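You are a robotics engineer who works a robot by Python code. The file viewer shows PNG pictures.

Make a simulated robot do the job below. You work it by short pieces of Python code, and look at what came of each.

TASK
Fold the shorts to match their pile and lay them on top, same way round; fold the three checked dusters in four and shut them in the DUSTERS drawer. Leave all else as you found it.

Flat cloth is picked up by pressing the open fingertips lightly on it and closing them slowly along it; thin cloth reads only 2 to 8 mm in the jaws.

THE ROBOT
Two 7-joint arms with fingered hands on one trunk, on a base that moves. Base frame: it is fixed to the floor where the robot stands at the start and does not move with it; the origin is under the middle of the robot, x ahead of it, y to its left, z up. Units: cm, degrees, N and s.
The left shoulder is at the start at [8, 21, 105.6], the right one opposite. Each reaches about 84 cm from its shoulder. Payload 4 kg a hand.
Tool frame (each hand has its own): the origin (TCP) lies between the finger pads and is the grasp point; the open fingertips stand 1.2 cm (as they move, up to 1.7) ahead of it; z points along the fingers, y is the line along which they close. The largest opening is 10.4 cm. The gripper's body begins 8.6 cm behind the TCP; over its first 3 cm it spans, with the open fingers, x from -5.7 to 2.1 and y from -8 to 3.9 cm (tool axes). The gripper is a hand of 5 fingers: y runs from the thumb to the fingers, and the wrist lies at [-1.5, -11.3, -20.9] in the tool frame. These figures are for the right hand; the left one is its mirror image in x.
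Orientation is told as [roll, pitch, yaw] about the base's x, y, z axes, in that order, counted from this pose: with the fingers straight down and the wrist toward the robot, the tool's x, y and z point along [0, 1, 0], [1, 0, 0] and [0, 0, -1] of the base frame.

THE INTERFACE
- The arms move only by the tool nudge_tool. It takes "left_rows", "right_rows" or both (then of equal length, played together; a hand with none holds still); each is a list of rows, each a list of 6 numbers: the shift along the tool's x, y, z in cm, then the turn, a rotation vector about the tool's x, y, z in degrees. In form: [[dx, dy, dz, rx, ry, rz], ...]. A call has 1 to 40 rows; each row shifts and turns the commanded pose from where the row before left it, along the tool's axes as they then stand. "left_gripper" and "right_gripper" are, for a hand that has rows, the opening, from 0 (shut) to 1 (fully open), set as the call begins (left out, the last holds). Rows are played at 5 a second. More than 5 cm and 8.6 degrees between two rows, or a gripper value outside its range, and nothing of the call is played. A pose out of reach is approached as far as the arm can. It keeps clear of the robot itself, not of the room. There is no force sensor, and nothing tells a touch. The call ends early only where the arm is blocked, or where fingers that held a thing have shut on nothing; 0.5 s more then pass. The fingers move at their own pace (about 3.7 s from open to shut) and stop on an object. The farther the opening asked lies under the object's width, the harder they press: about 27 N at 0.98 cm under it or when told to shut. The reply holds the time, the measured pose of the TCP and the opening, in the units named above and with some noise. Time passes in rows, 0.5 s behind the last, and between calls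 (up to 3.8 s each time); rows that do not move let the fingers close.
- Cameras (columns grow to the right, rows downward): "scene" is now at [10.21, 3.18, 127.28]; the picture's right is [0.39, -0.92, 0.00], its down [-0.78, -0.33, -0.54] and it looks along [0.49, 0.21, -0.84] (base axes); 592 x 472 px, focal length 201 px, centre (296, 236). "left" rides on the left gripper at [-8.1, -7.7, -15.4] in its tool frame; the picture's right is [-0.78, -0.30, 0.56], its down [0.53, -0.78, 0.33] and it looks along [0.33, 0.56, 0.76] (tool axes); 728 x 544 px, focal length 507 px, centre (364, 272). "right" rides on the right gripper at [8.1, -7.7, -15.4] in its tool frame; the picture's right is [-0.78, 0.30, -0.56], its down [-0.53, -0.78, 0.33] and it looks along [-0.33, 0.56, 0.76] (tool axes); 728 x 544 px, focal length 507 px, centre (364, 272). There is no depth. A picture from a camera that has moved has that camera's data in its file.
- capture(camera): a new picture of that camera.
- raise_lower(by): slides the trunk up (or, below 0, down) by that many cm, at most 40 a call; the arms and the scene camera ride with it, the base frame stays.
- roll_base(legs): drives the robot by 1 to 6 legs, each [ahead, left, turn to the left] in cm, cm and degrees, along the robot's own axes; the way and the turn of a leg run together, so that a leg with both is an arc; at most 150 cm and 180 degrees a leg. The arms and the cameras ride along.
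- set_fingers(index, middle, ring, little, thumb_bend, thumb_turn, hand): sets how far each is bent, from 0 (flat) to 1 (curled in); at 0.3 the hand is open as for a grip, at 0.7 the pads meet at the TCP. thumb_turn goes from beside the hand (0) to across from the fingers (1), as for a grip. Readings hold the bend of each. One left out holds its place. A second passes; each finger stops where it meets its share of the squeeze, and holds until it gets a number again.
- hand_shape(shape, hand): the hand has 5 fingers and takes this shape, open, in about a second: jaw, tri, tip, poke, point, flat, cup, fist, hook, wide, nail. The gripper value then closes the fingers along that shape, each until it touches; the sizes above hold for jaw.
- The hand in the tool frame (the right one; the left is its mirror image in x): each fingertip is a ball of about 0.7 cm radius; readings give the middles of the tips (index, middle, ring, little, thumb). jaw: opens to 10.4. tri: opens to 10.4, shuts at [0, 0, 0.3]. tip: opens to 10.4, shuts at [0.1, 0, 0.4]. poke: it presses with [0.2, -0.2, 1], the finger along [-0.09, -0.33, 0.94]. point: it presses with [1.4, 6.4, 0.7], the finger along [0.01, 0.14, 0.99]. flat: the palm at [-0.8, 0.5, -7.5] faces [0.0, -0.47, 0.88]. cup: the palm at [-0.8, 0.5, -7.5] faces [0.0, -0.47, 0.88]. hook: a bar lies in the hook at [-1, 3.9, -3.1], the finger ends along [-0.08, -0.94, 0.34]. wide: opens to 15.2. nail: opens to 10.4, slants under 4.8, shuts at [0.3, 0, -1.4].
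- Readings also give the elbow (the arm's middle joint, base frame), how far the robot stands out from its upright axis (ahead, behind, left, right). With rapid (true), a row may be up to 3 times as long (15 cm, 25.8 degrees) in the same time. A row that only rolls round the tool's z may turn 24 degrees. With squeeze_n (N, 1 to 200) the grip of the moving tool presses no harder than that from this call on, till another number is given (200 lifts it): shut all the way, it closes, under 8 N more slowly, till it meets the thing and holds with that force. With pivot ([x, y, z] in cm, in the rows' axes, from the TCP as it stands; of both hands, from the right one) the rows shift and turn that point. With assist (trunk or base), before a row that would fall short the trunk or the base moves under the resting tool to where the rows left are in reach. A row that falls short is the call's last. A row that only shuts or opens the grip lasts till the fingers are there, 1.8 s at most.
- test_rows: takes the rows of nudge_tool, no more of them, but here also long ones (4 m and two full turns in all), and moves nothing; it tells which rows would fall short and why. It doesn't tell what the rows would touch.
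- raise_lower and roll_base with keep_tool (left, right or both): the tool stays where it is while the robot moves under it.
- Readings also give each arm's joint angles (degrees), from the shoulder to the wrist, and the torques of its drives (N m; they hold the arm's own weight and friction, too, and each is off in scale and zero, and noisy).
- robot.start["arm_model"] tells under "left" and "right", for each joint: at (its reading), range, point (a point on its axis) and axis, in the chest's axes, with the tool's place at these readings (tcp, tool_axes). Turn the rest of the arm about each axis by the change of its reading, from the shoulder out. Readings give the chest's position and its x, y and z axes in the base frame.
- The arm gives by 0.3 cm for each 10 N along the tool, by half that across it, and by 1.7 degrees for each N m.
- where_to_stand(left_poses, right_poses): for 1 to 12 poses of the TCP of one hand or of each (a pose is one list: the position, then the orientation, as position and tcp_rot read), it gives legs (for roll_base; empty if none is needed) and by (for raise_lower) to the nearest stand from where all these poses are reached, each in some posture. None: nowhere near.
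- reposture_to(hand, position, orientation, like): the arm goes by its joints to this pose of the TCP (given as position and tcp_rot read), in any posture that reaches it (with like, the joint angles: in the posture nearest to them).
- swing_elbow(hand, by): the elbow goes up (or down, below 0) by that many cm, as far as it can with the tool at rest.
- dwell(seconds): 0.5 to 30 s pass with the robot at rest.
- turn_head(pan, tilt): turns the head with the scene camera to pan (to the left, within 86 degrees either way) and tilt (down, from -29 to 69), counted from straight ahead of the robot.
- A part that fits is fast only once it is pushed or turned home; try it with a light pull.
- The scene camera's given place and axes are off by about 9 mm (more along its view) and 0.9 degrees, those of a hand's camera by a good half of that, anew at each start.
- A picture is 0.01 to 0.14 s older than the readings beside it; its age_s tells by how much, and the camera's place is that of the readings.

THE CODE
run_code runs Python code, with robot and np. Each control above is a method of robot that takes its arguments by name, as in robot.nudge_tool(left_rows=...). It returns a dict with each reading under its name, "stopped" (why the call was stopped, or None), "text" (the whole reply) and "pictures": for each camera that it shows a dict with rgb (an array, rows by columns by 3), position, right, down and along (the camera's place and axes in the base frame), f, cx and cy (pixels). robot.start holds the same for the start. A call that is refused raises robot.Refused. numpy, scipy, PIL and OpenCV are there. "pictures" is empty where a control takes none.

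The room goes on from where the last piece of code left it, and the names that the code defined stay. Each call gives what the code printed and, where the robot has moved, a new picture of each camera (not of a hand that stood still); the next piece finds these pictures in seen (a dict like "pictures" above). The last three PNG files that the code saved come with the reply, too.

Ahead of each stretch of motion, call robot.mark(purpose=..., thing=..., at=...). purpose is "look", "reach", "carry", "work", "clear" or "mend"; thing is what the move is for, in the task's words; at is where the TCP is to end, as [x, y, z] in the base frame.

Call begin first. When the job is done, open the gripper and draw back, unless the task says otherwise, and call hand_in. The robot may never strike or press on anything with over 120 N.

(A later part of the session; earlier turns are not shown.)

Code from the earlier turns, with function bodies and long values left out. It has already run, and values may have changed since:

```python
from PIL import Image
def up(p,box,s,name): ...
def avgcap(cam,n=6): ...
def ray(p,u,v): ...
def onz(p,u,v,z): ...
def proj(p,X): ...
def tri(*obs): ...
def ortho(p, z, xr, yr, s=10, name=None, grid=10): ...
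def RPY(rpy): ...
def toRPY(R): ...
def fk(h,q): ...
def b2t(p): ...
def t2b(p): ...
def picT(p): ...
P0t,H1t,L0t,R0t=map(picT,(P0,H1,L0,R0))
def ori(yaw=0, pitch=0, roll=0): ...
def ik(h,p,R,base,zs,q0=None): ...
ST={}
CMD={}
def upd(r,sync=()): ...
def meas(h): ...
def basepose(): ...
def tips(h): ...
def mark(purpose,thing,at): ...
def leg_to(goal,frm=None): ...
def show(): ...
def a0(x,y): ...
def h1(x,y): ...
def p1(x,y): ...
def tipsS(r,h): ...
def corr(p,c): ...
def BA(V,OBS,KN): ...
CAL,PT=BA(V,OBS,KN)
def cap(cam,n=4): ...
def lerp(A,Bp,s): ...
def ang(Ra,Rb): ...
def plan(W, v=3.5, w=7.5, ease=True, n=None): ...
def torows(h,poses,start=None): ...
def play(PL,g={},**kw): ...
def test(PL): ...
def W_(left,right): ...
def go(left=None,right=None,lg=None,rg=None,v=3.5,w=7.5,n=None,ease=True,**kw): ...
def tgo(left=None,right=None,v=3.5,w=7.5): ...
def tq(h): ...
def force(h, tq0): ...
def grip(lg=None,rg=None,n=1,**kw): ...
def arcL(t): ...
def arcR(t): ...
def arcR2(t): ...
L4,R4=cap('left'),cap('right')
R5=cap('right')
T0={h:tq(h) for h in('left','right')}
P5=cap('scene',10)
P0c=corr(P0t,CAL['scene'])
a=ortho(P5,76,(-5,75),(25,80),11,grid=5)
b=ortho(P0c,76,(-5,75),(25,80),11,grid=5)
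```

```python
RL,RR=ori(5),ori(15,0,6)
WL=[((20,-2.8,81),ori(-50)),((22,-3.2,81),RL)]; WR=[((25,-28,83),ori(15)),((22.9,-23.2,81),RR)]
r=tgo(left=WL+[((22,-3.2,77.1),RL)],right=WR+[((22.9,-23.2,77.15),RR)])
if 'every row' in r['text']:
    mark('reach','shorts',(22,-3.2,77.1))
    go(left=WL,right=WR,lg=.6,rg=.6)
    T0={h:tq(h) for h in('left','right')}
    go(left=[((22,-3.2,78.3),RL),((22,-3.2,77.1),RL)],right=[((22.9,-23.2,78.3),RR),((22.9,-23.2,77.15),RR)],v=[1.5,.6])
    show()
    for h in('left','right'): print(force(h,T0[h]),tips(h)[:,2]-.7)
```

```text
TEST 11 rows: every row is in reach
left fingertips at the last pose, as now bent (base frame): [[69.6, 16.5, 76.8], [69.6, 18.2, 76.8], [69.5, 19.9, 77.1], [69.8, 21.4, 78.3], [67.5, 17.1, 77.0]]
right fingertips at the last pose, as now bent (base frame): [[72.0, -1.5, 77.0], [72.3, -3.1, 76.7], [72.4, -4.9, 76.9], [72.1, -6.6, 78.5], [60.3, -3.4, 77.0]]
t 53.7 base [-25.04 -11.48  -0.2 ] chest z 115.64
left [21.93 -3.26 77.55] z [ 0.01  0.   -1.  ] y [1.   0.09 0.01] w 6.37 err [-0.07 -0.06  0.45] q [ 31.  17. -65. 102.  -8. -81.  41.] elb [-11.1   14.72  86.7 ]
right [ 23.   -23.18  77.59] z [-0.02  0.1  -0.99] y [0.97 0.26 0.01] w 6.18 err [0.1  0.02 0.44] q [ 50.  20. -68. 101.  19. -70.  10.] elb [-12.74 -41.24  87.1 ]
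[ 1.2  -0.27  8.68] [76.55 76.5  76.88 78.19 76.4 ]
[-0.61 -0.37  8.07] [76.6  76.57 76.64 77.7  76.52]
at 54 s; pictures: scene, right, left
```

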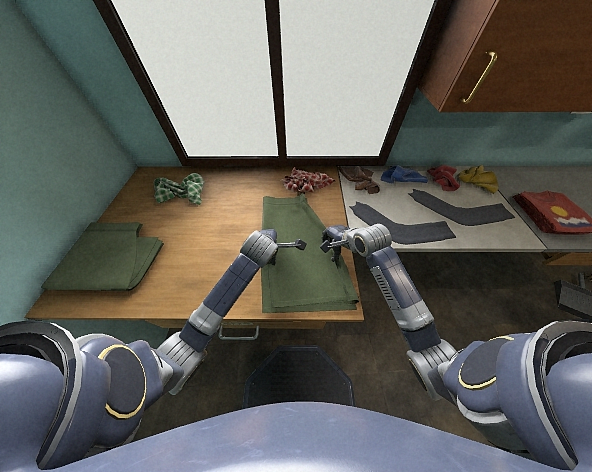

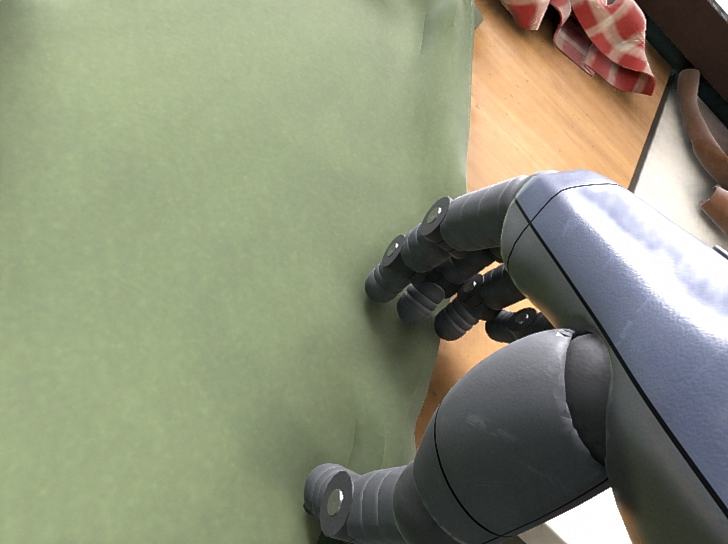

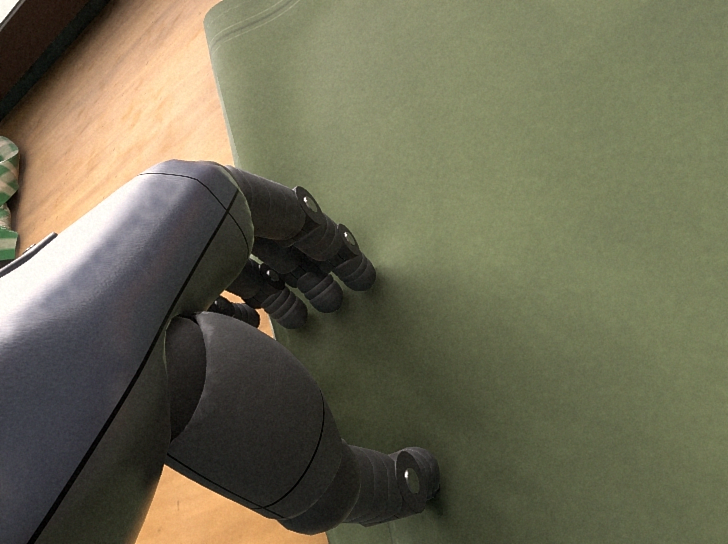

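```python
mark('work','shorts',(22,-3.2,77.1))
grip(0,0,n=11)
show()
for h in('left','right'): print(ST[h+'_fingertips'],force(h,T0[h]))
P5=cap('scene',6); up(P5,(235,185,395,325),7,'a.png')
```

```text
t 59.1 base [-25.04 -11.48  -0.2 ] chest z 115.63
left [21.88 -3.38 77.7 ] z [ 0. -0. -1.] y [1.   0.08 0.  ] w 0.0 err [-0.12 -0.18  0.6 ] q [ 31.  18. -64. 102.  -8. -81.  41.] elb [-11.01  14.84  86.79]
right [ 22.89 -23.18  77.68] z [-0.02  0.1  -0.99] y [0.97 0.26 0.01] w 0.03 err [-0.01  0.02  0.53] q [ 50.  20. -68. 102.  19. -70.  10.] elb [-12.63 -41.32  87.1 ]
[[-0.51, 0.76, 0.39], [1.29, 0.13, 0.39], [2.78, 0.0, -0.03], [4.31, 0.24, -1.21], [-0.31, -1.0, 0.23]] [ 1.04 -2.46 11.52]
[[0.65, 0.31, 0.39], [-1.13, 0.68, 0.29], [-2.68, 0.13, 0.1], [-4.33, 0.23, -1.25], [0.02, -1.37, 0.23]] [0.61 0.55 8.82]
at 59 s; pictures: scene, right, left, a.png
```

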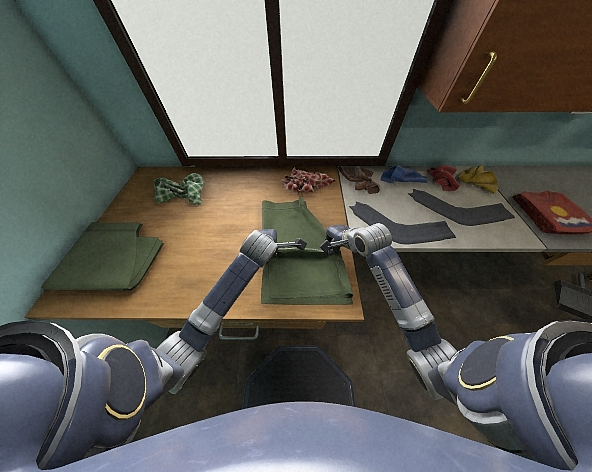

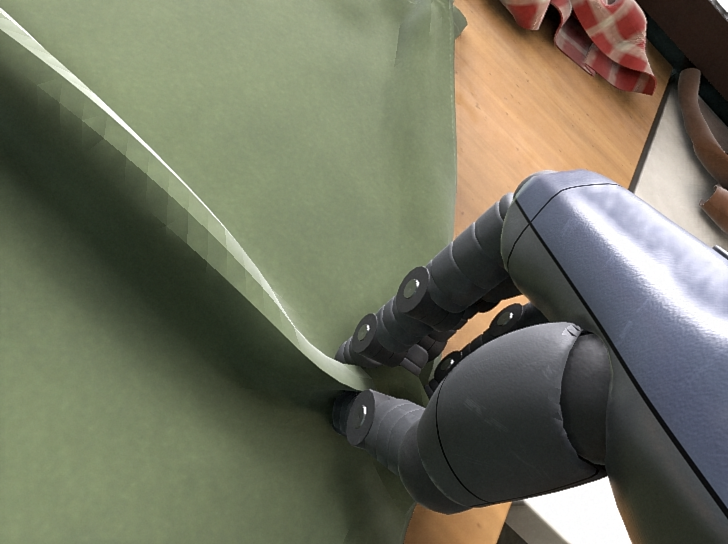

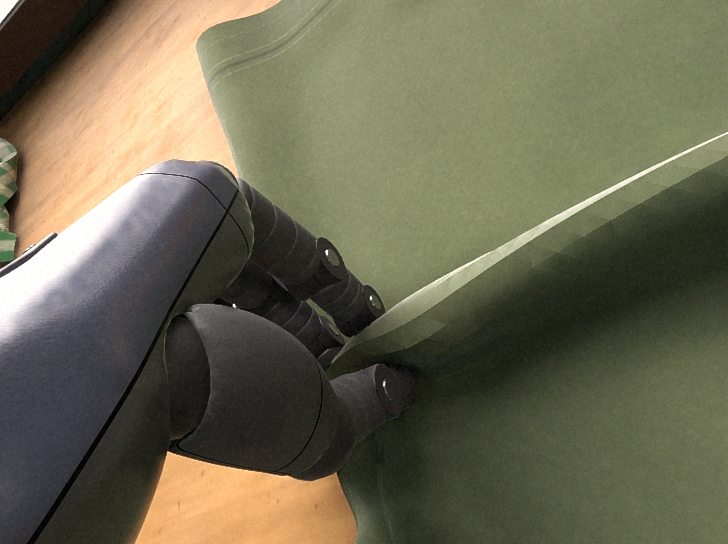

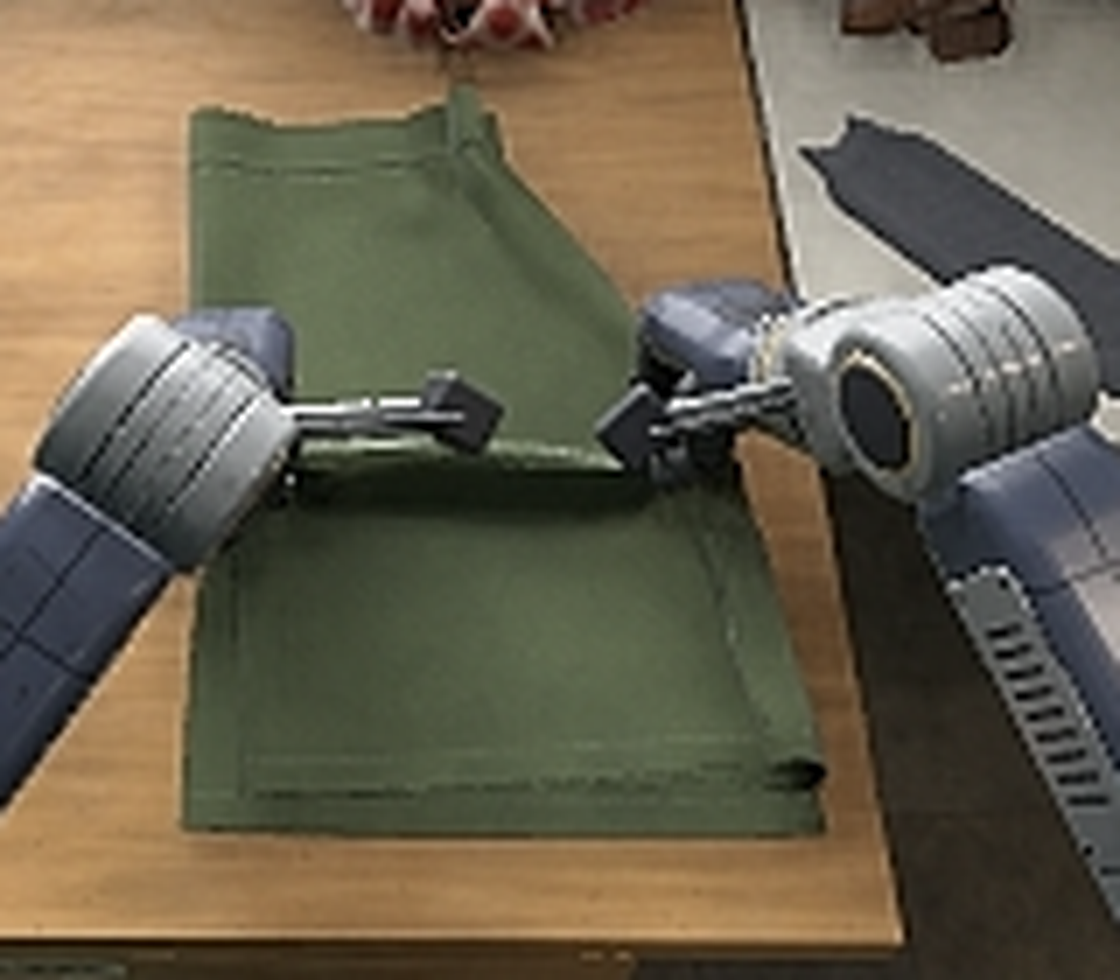

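```python
mark('carry','shorts',(22,-3.2,92))
go(left=[((22,-3.2,81),RL),((23,-3.2,92),ori(5,10))],right=[((22.9,-23.2,81),RR),((23.7,-23.2,92),ori(15,10,6))],v=[1.5,2.5])
show()
P5=cap('scene',6); up(P5,(215,165,415,325),6,'a.png')
```

```text
t 62.1 base [-25.04 -11.48  -0.2 ] chest z 115.62
left [23.04 -3.26 92.  ] z [ 0.17  0.01 -0.99] y [0.98 0.08 0.17] w 0.0 err [ 0.04 -0.06  0.  ] q [  21.   35.  -57.  116.   -3. -101.   44.] elb [-2.64 16.29 90.3 ]
right [ 23.75 -23.22  92.07] z [ 0.14  0.15 -0.98] y [0.95 0.26 0.17] w 0.0 err [ 0.05 -0.02  0.07] q [ 42.  34. -58. 117.  27. -83.  20.] elb [ -6.6  -45.17  90.3 ]
at 62 s; pictures: scene, right, left, a.png
```

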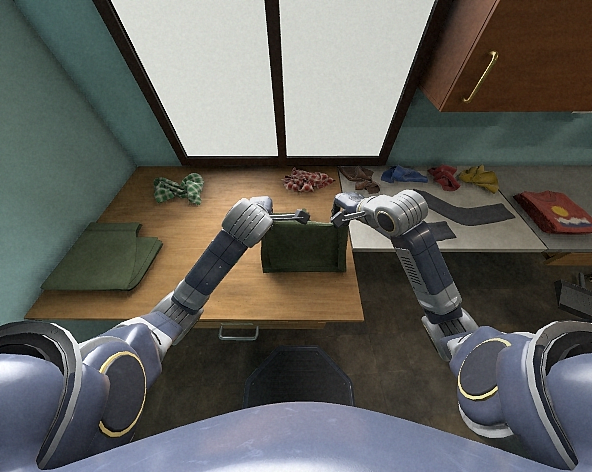

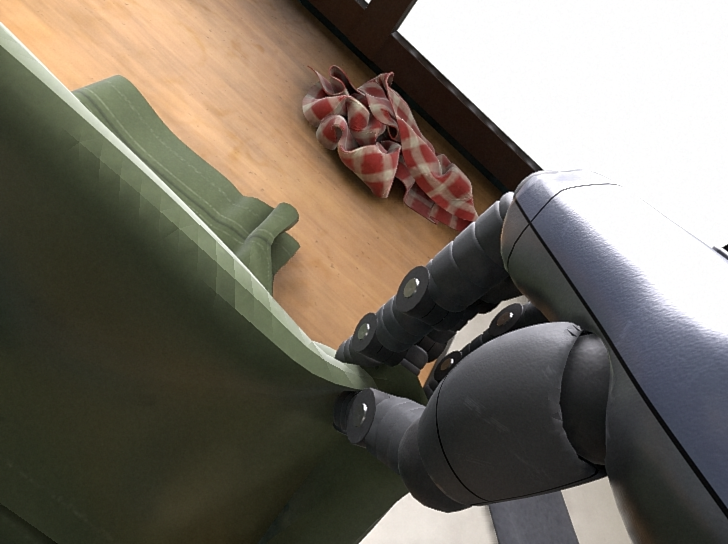

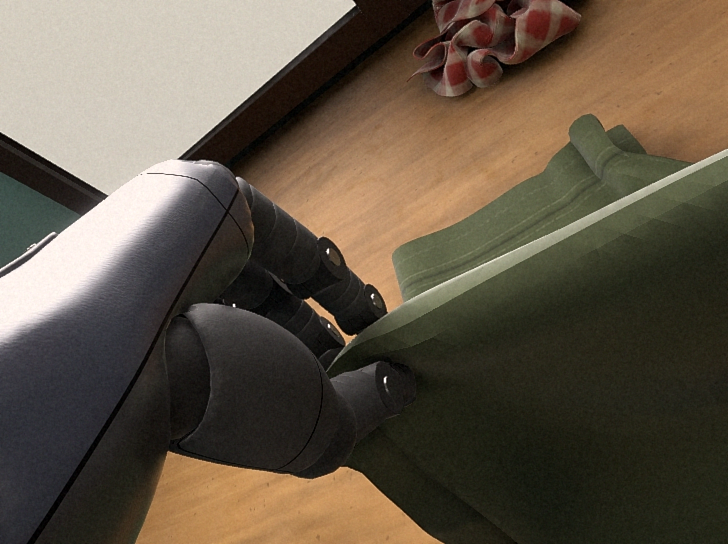

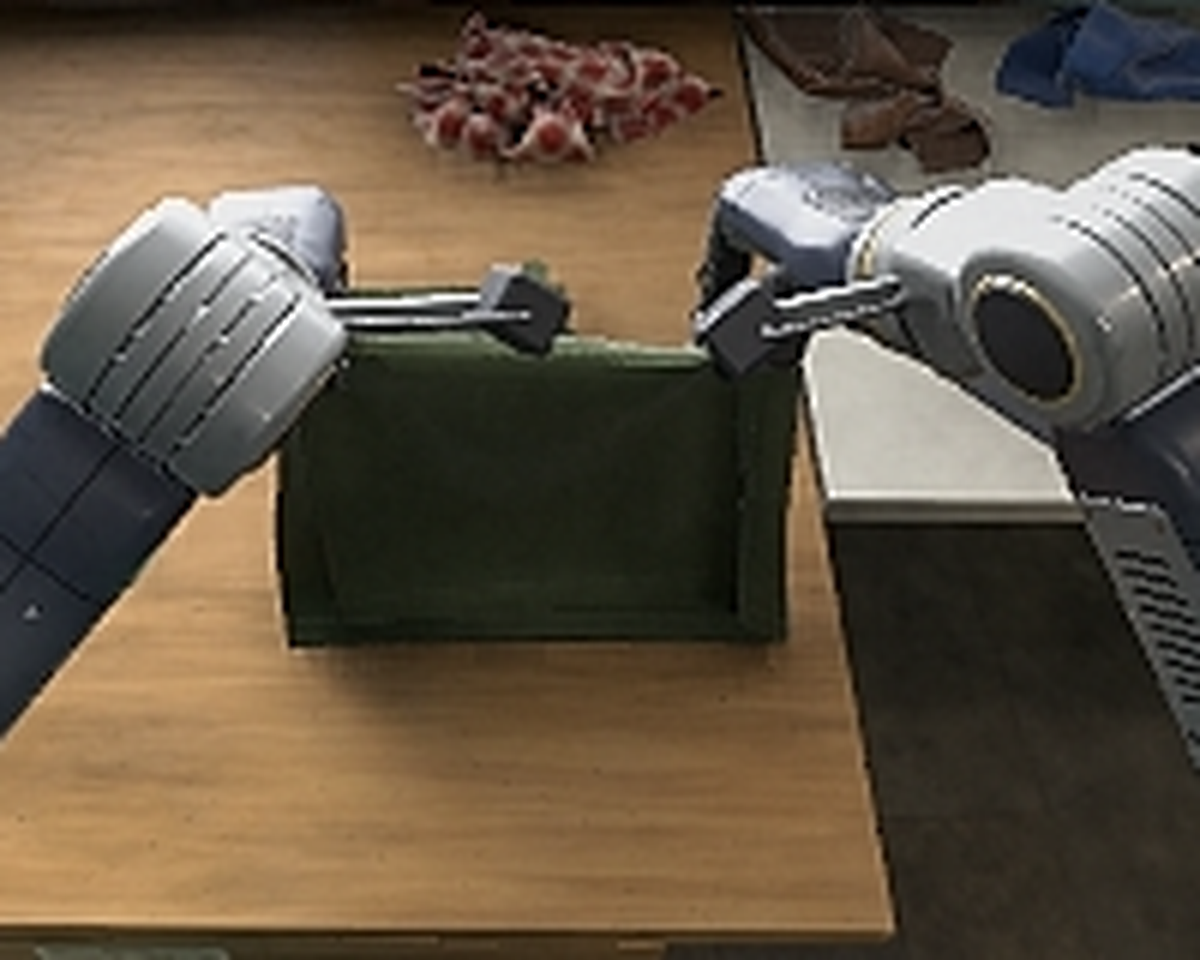

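```python
mark('carry','shorts',(15,45,107))
upd(robot.raise_lower(by=15.5),('left','right'))
upd(robot.roll_base(legs=[leg_to((-30,24,17))]),('left','right'))
upd(robot.turn_head(pan=8,tilt=58))
show()
DL=[((37,62.5,107.5),ori(18,15,4)),((24,62.5,93),ori(18,30,4)),((10.5,62.5,81.8),ori(18,40,4))]
DR=[((37,42.5,107.5),ori(28,15,9)),((24,42.5,93),ori(28,30,9)),((10.5,42.5,81.8),ori(28,40,9))]
tgo(left=DL,right=DR)
```

```text
t 68.5 base [-30.28  23.5   16.7 ] chest z 131.17
left [ 13.59  45.88 107.46] z [ 0.16  0.07 -0.98] y [0.91 0.37 0.17] w 0.0 err [-0.1   0.34 -0.01] q [  21.   34.  -58.  116.   -4. -101.   44.] elb [-16.72  57.06 105.8 ]
right [ 20.08  26.96 107.56] z [ 0.09  0.18 -0.98] y [0.83 0.52 0.17] w 0.0 err [-0.1   0.33  0.02] q [ 43.  34. -59. 117.  27. -83.  20.] elb [ -2.6   -2.92 105.9 ]
TEST 20 rows: every row is in reach
left fingertips at the last pose, as now bent (base frame): [[67.6, 83.5, 81.8], [66.7, 85.4, 81.6], [66.0, 86.8, 81.9], [65.1, 88.1, 83.0], [66.1, 83.6, 80.9]]
right fingertips at the last pose, as now bent (base frame): [[63.9, 65.2, 81.7], [64.8, 63.6, 81.9], [64.8, 61.9, 81.4], [64.9, 60.1, 82.3], [62.8, 64.2, 80.8]]
at 69 s; pictures: scene, right, left
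```

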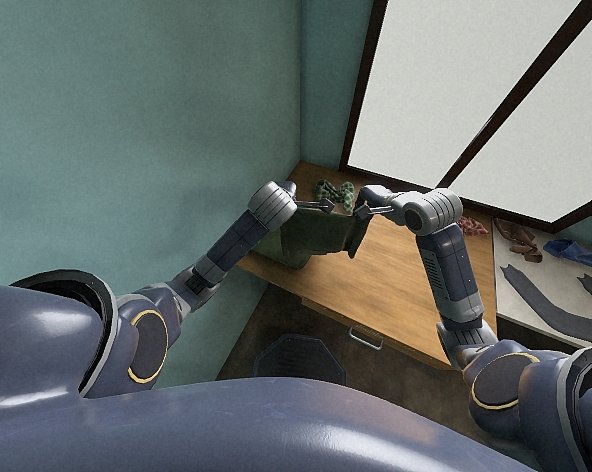

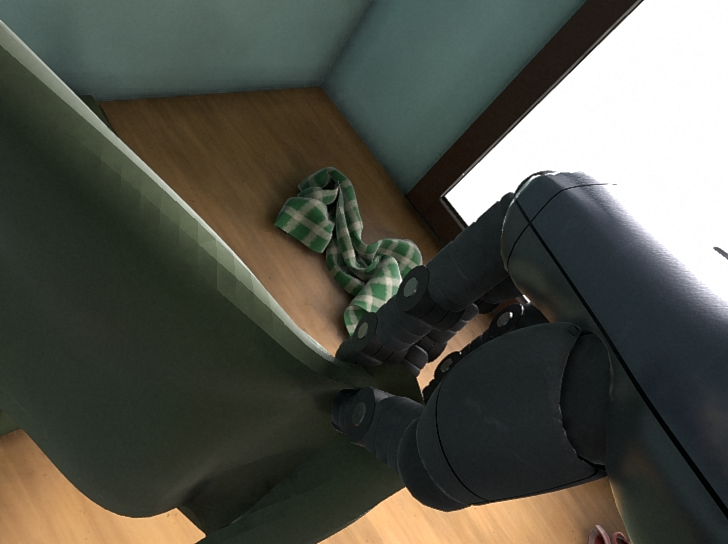

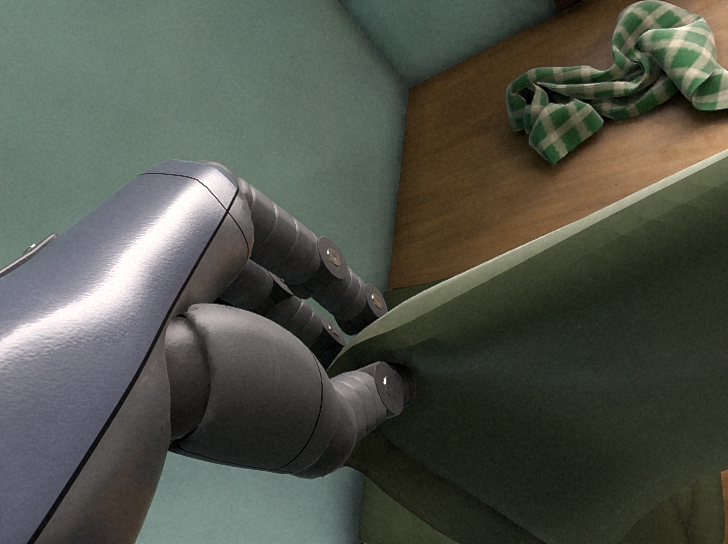

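```python
for h in('left','right'): CMD[h]=meas(h)
mark('carry','shorts',(37,63,107))
go(left=[((37,63,107),ori(18,15,4))],right=[((37,43,107),ori(28,15,9))],v=2.6)
show()
P6=cap('scene',6); up(P6,(200,130,400,290),6,'a.png')
```

```text
t 71.6 base [-30.28  23.5   16.7 ] chest z 131.1
left [ 36.99  62.97 106.98] z [ 0.22  0.14 -0.96] y [0.92 0.3  0.26] w 0.0 err [-0.01 -0.03 -0.02] q [ 16.  62. -44.  56.  15. -58.  25.] elb [ -7.58  60.85 115.5 ]
right [ 37.03  43.12 107.04] z [ 0.15  0.26 -0.95] y [0.85 0.45 0.26] w 0.0 err [0.03 0.12 0.04] q [  9.  58. -49.  65.  26. -55.  30.] elb [  8.48   7.54 114.3 ]
at 74 s; pictures: scene, right, left, a.png
```

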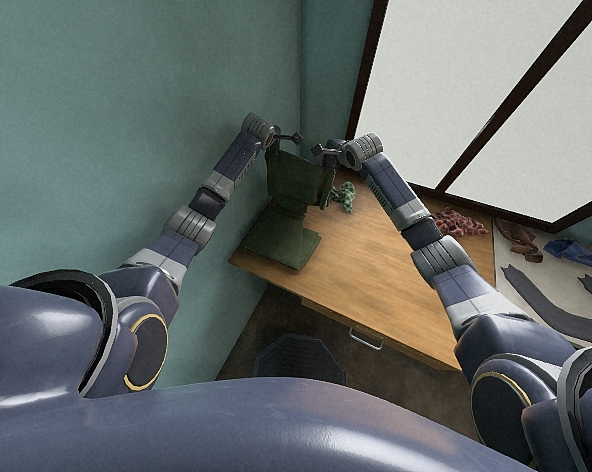

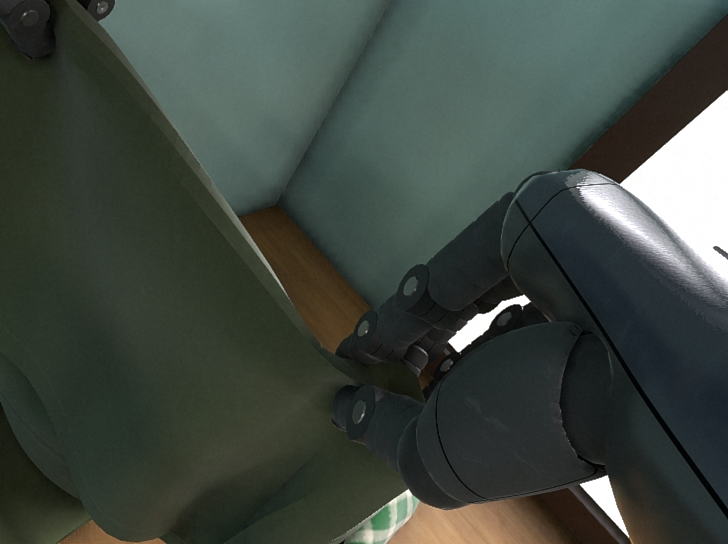

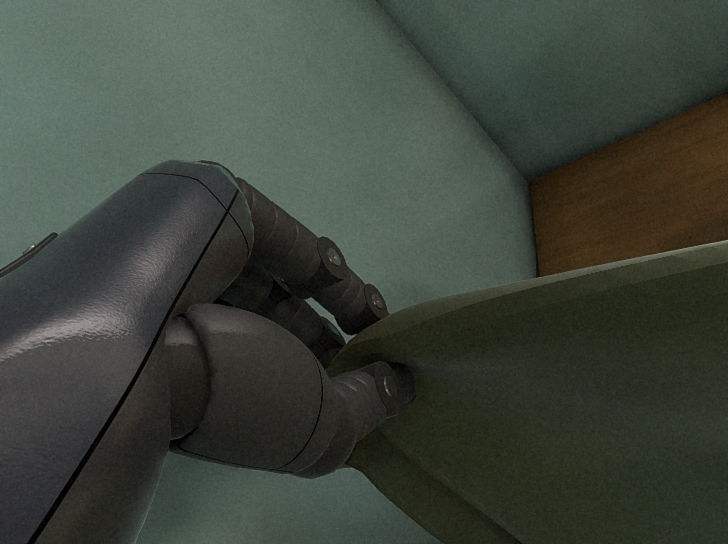

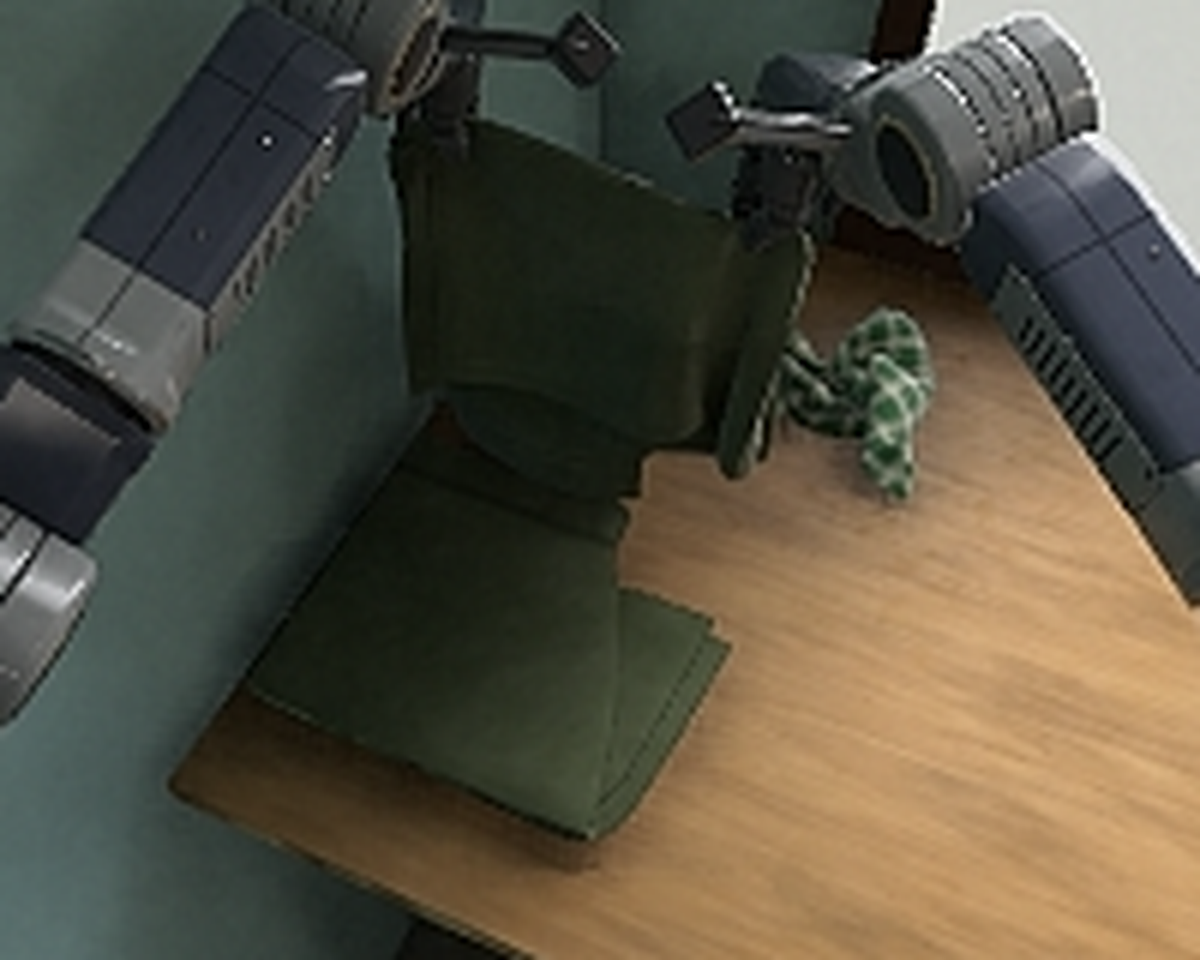

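```python
def ona(p,u,v,a):
    o,d=ray(p,u,v); return o+d*(a-o[0])/d[0]
R6,L6=cap('right'),cap('left')
for n,(x,y) in dict(waistR=(638,495),waistMid=(520,475),hemL=(412,392),hemBulge=(680,440),hemR=(740,477)).items():
    print(n,[ona(P6,200+x/6,130+y/6,a) for a in(33,37,40)])
print(tri((P6,200+680/6,130+440/6),(R6,130,541)))
mark('carry','shorts',(37,63,107))
upd(robot.swing_elbow(hand='left',by=-2.5)); show()
```

```text
waistR [array([33.  , 47.76, 83.33]), array([37.  , 49.28, 78.06]), array([40.  , 50.42, 74.12])]
waistMid [array([33.  , 57.67, 80.79]), array([37.  , 59.93, 75.34]), array([40.  , 61.63, 71.25])]
hemL [array([33. , 66.5, 86.2]), array([37.  , 69.42, 81.16]), array([40.  , 71.62, 77.37])]
hemBulge [array([33.  , 44.9 , 90.72]), array([37.  , 46.2 , 86.01]), array([40.  , 47.18, 82.48])]
hemR [array([33.  , 40.34, 89.03]), array([37.  , 41.3 , 84.19]), array([40.  , 42.02, 80.57])]
(array([32.66, 45.01, 91.03]), [0.21, 0.21])
t 74.9 base [-30.28  23.5   16.7 ] chest z 131.1
left [ 37.07  62.98 106.89] z [ 0.22  0.14 -0.96] y [0.92 0.3  0.26] w 0.0 err [ 0.07 -0.02 -0.11] q [  9.  57. -27.  55.   6. -59.  16.] elb [ -6.93  57.2  113.5 ]
right [ 37.04  43.06 106.99] z [ 0.15  0.26 -0.95] y [0.85 0.45 0.26] w 0.0 err [ 0.04  0.06 -0.01] q [  9.  58. -49.  65.  26. -55.  30.] elb [  8.48   7.54 114.2 ]
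at 75 s; pictures: scene
```

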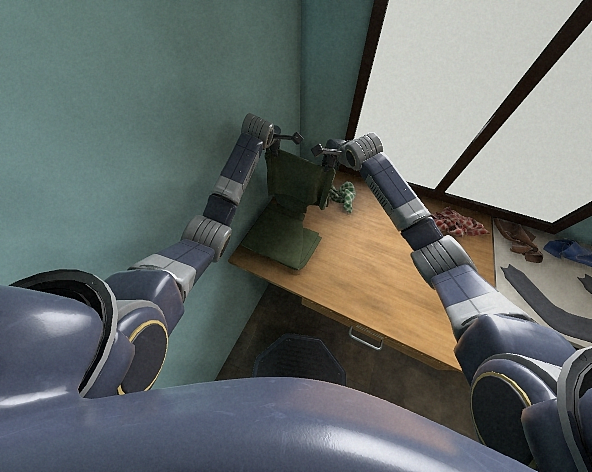

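```python
def DP(a,z,pt,b=63): return ((a,b,z),ori(18,pt,4)),((a,b-20,z),ori(28,pt,9))
pts=[DP(38,105,17),DP(31,97,25),DP(25,92.5,30)]
mark('carry','shorts',(25,63,92.5))
go(left=[p[0] for p in pts],right=[p[1] for p in pts],v=1.8)
show()
P6=cap('scene',6); up(P6,(200,140,400,300),6,'a.png')
```

```text
t 79.1 base [-30.28  23.5   16.7 ] chest z 131.16
left [25.03 62.83 92.52] z [ 0.45  0.22 -0.87] y [0.82 0.27 0.5 ] w 0.0 err [ 0.03 -0.17  0.02] q [ 22.  16. -28.  78. -12. -27.  18.] elb [-23.88  50.83 101.9 ]
right [24.97 42.91 92.51] z [ 0.36  0.37 -0.86] y [0.76 0.41 0.5 ] w 0.0 err [-0.03 -0.09  0.01] q [ 13.  18. -51.  79. -22. -29.  48.] elb [ -7.98   4.67 102.3 ]
at 79 s; pictures: scene, right, left, a.png
```

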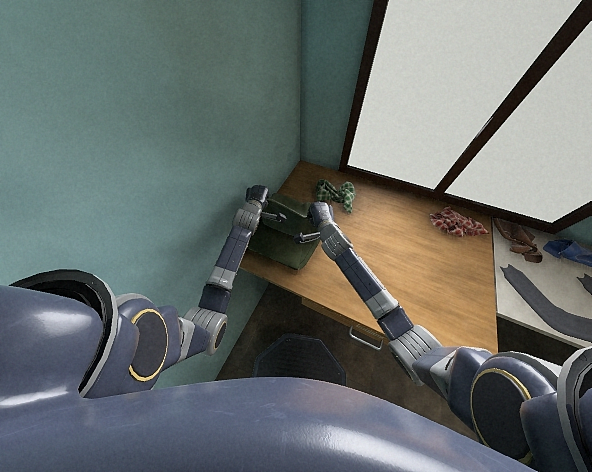

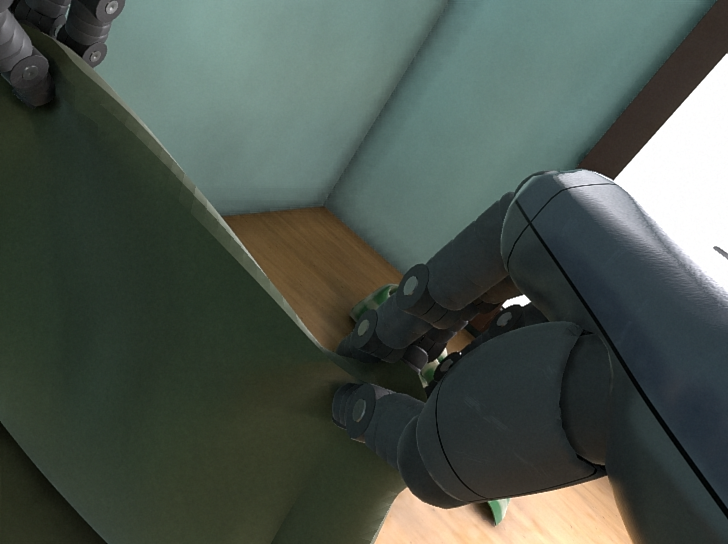

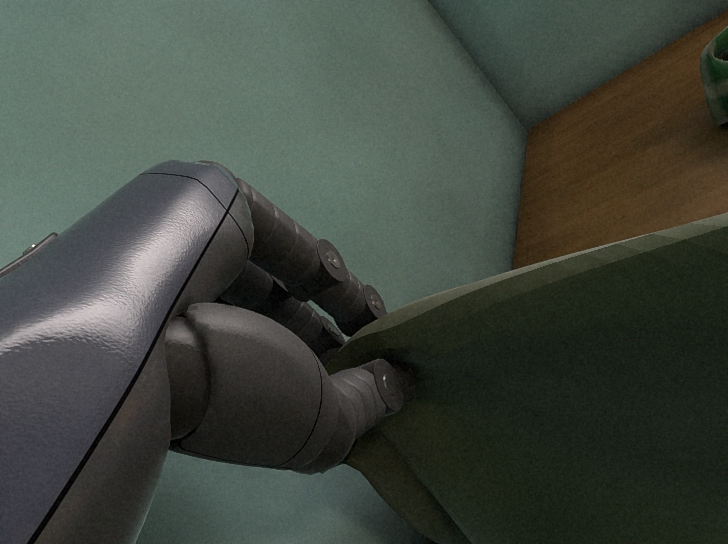

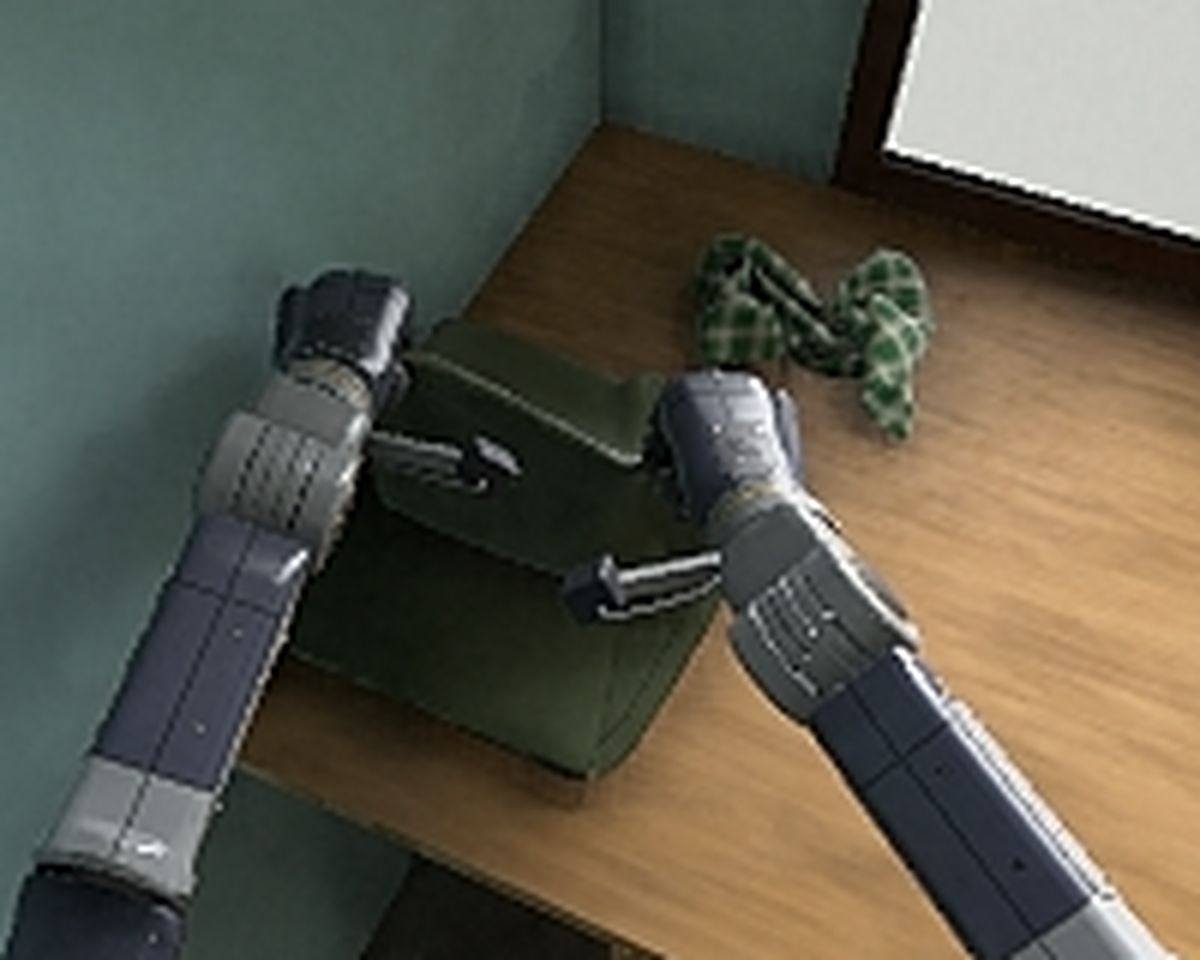

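```python
P6=cap('scene',16)
g=(255*(P6['rgb']/255.)**0.6).astype(np.uint8); Q=dict(P6); Q['rgb']=g
up(Q,(245,180,335,270),12,'a.png')
ortho(Q,79,(0,55),(30,78),16,'b.png',grid=5)
R6=cap('right',8); Q2=dict(R6); Q2['rgb']=(255*(R6['rgb']/255.)**0.5).astype(np.uint8)
up(Q2,(0,0,728,544),1.5,'c.png')
print(onz(R6,3,424,79),onz(R6,106,543,79))
```

```text
[21.66 54.28 79.  ] [21.94 46.93 79.  ]
at 79 s; pictures: a.png, b.png, c.png
```

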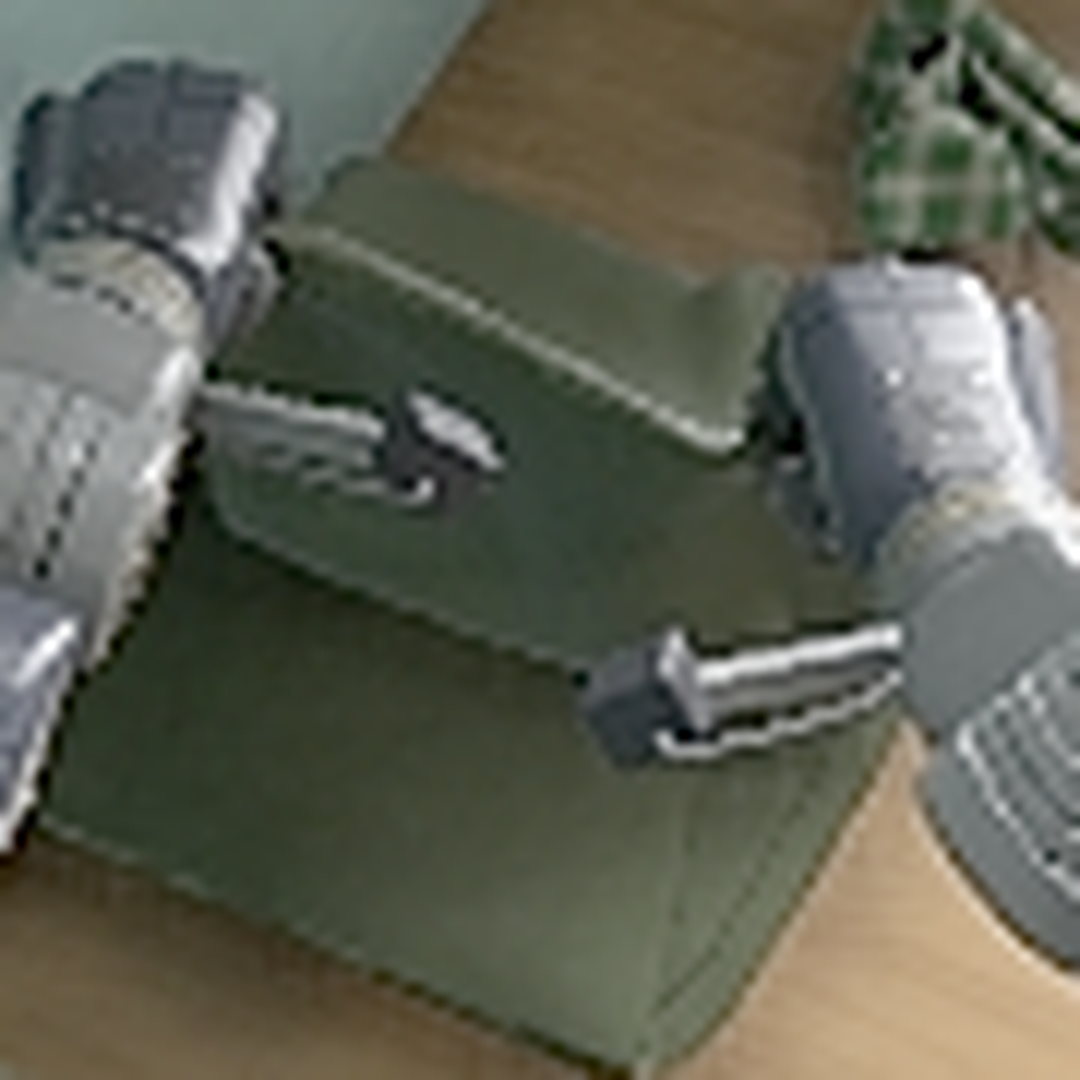

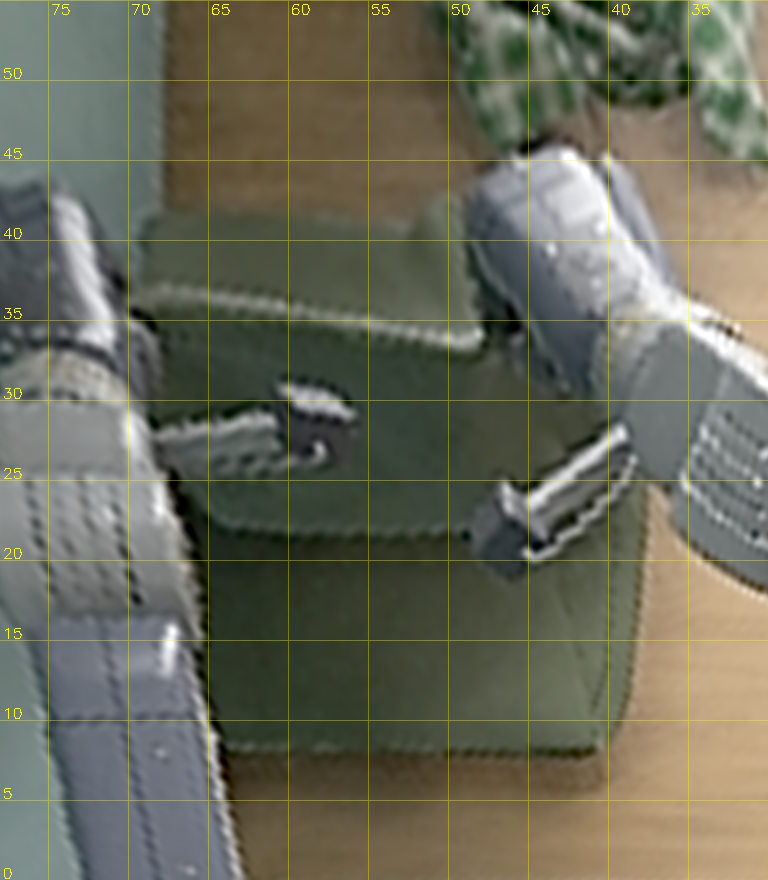

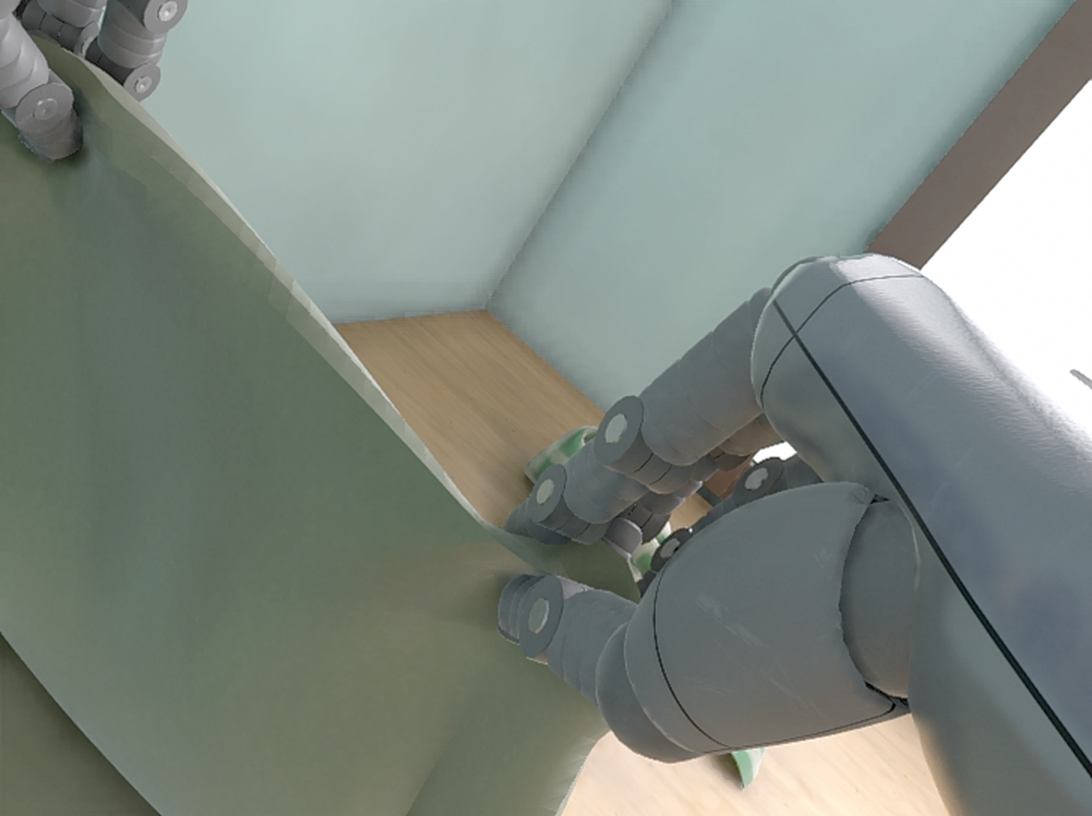

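```python
pts=[DP(17,88.5,35),DP(10.3,83,40)]
mark('carry','shorts',(10.3,63,83))
go(left=[p[0] for p in pts],right=[p[1] for p in pts],v=1.8)
show()
def gam(p,g=.6):
    q=dict(p); q['rgb']=(255*(p['rgb']/255.)**g).astype(np.uint8); return q
P6=cap('scene',12); ortho(gam(P6),80,(0,50),(30,78),16,'b.png',grid=5)
```

```text
t 82.3 base [-30.28  23.5   16.7 ] chest z 131.21
left [10.27 62.89 83.08] z [ 0.59  0.26 -0.76] y [0.73 0.24 0.64] w 0.0 err [-0.03 -0.11  0.08] q [  24.  -12.   -8.   78.  133.  -16. -141.] elb [-34.71  40.82 102.3 ]
right [10.27 42.94 83.03] z [ 0.49  0.44 -0.76] y [0.68 0.36 0.64] w 0.0 err [-0.03 -0.06  0.03] q [   1.   -5.  -46.   70. -111.  -29.  123.] elb [-19.79   3.21 101.5 ]
at 84 s; pictures: scene, right, left, b.png
```

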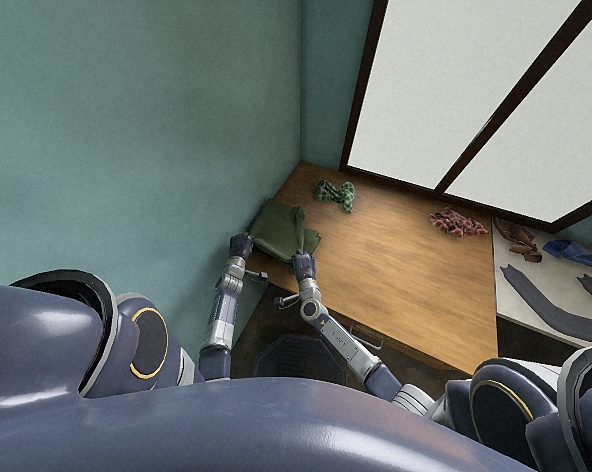

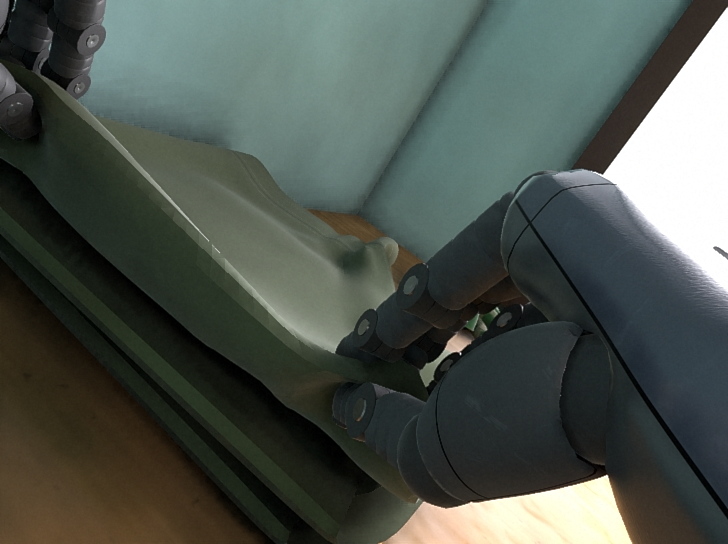

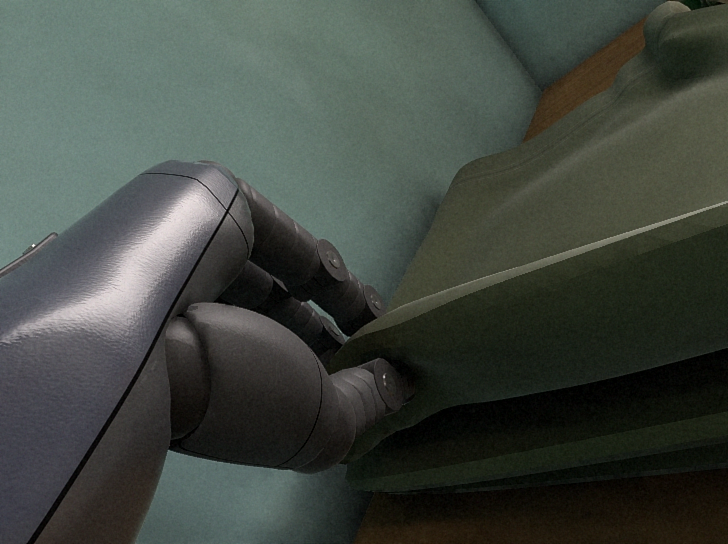

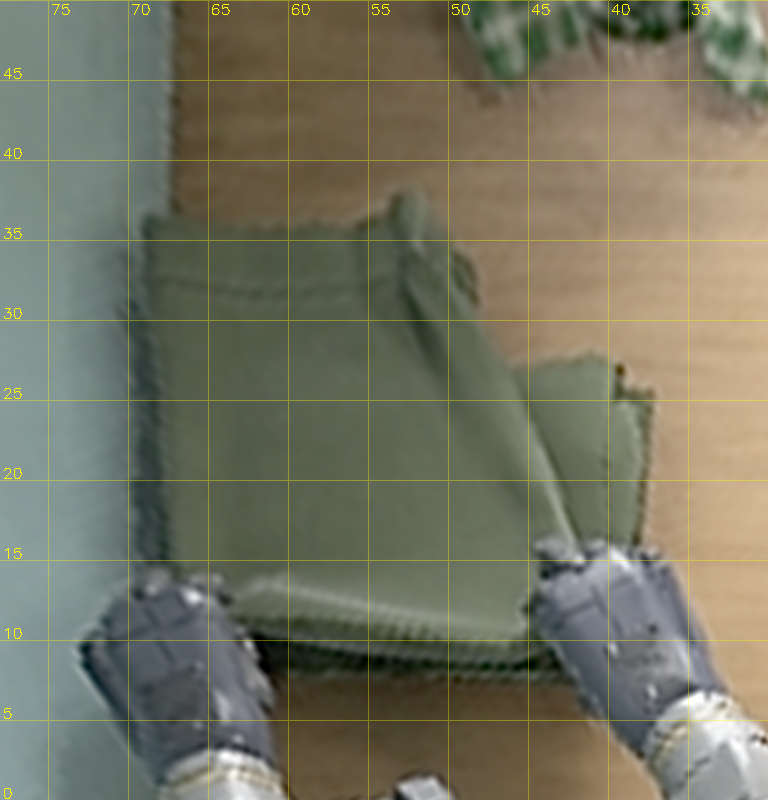

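```python
p=DP(9.8,81.5,46)
mark('carry','shorts',p[0][0])
go(left=[p[0]],right=[p[1]],v=1,w=3)
mark('clear','shorts',(2,58,86))
grip(.25,.25,n=4)
go(left=[((6,62,82.2),ori(18,46,4)),((2,57,88),ori(15,35,4))],right=[((6,41.5,82.2),ori(28,46,9)),((2,34,88),ori(22,35,5))],v=[1.5,2.5])
show()
P6=cap('scene',12); ortho(gam(P6),80,(0,50),(30,78),16,'b.png',grid=5)
```

```text
t 90.3 base [-30.28  23.5   16.7 ] chest z 131.21
left [ 2.   56.83 88.09] z [ 0.54  0.21 -0.82] y [0.79 0.21 0.58] w 2.65 err [ 0.   -0.17  0.09] q [   2.  -32.    4.  103.  112.   -6. -114.] elb [-45.19  39.86 107.  ]
right [ 1.97 33.88 87.99] z [ 0.5   0.29 -0.81] y [0.76 0.31 0.58] w 2.67 err [-0.03 -0.12 -0.01] q [  10.  -38.  -38.   96. -126.  -22.  114.] elb [-35.82   2.23 108.6 ]
at 90 s; pictures: scene, right, left, b.png
```

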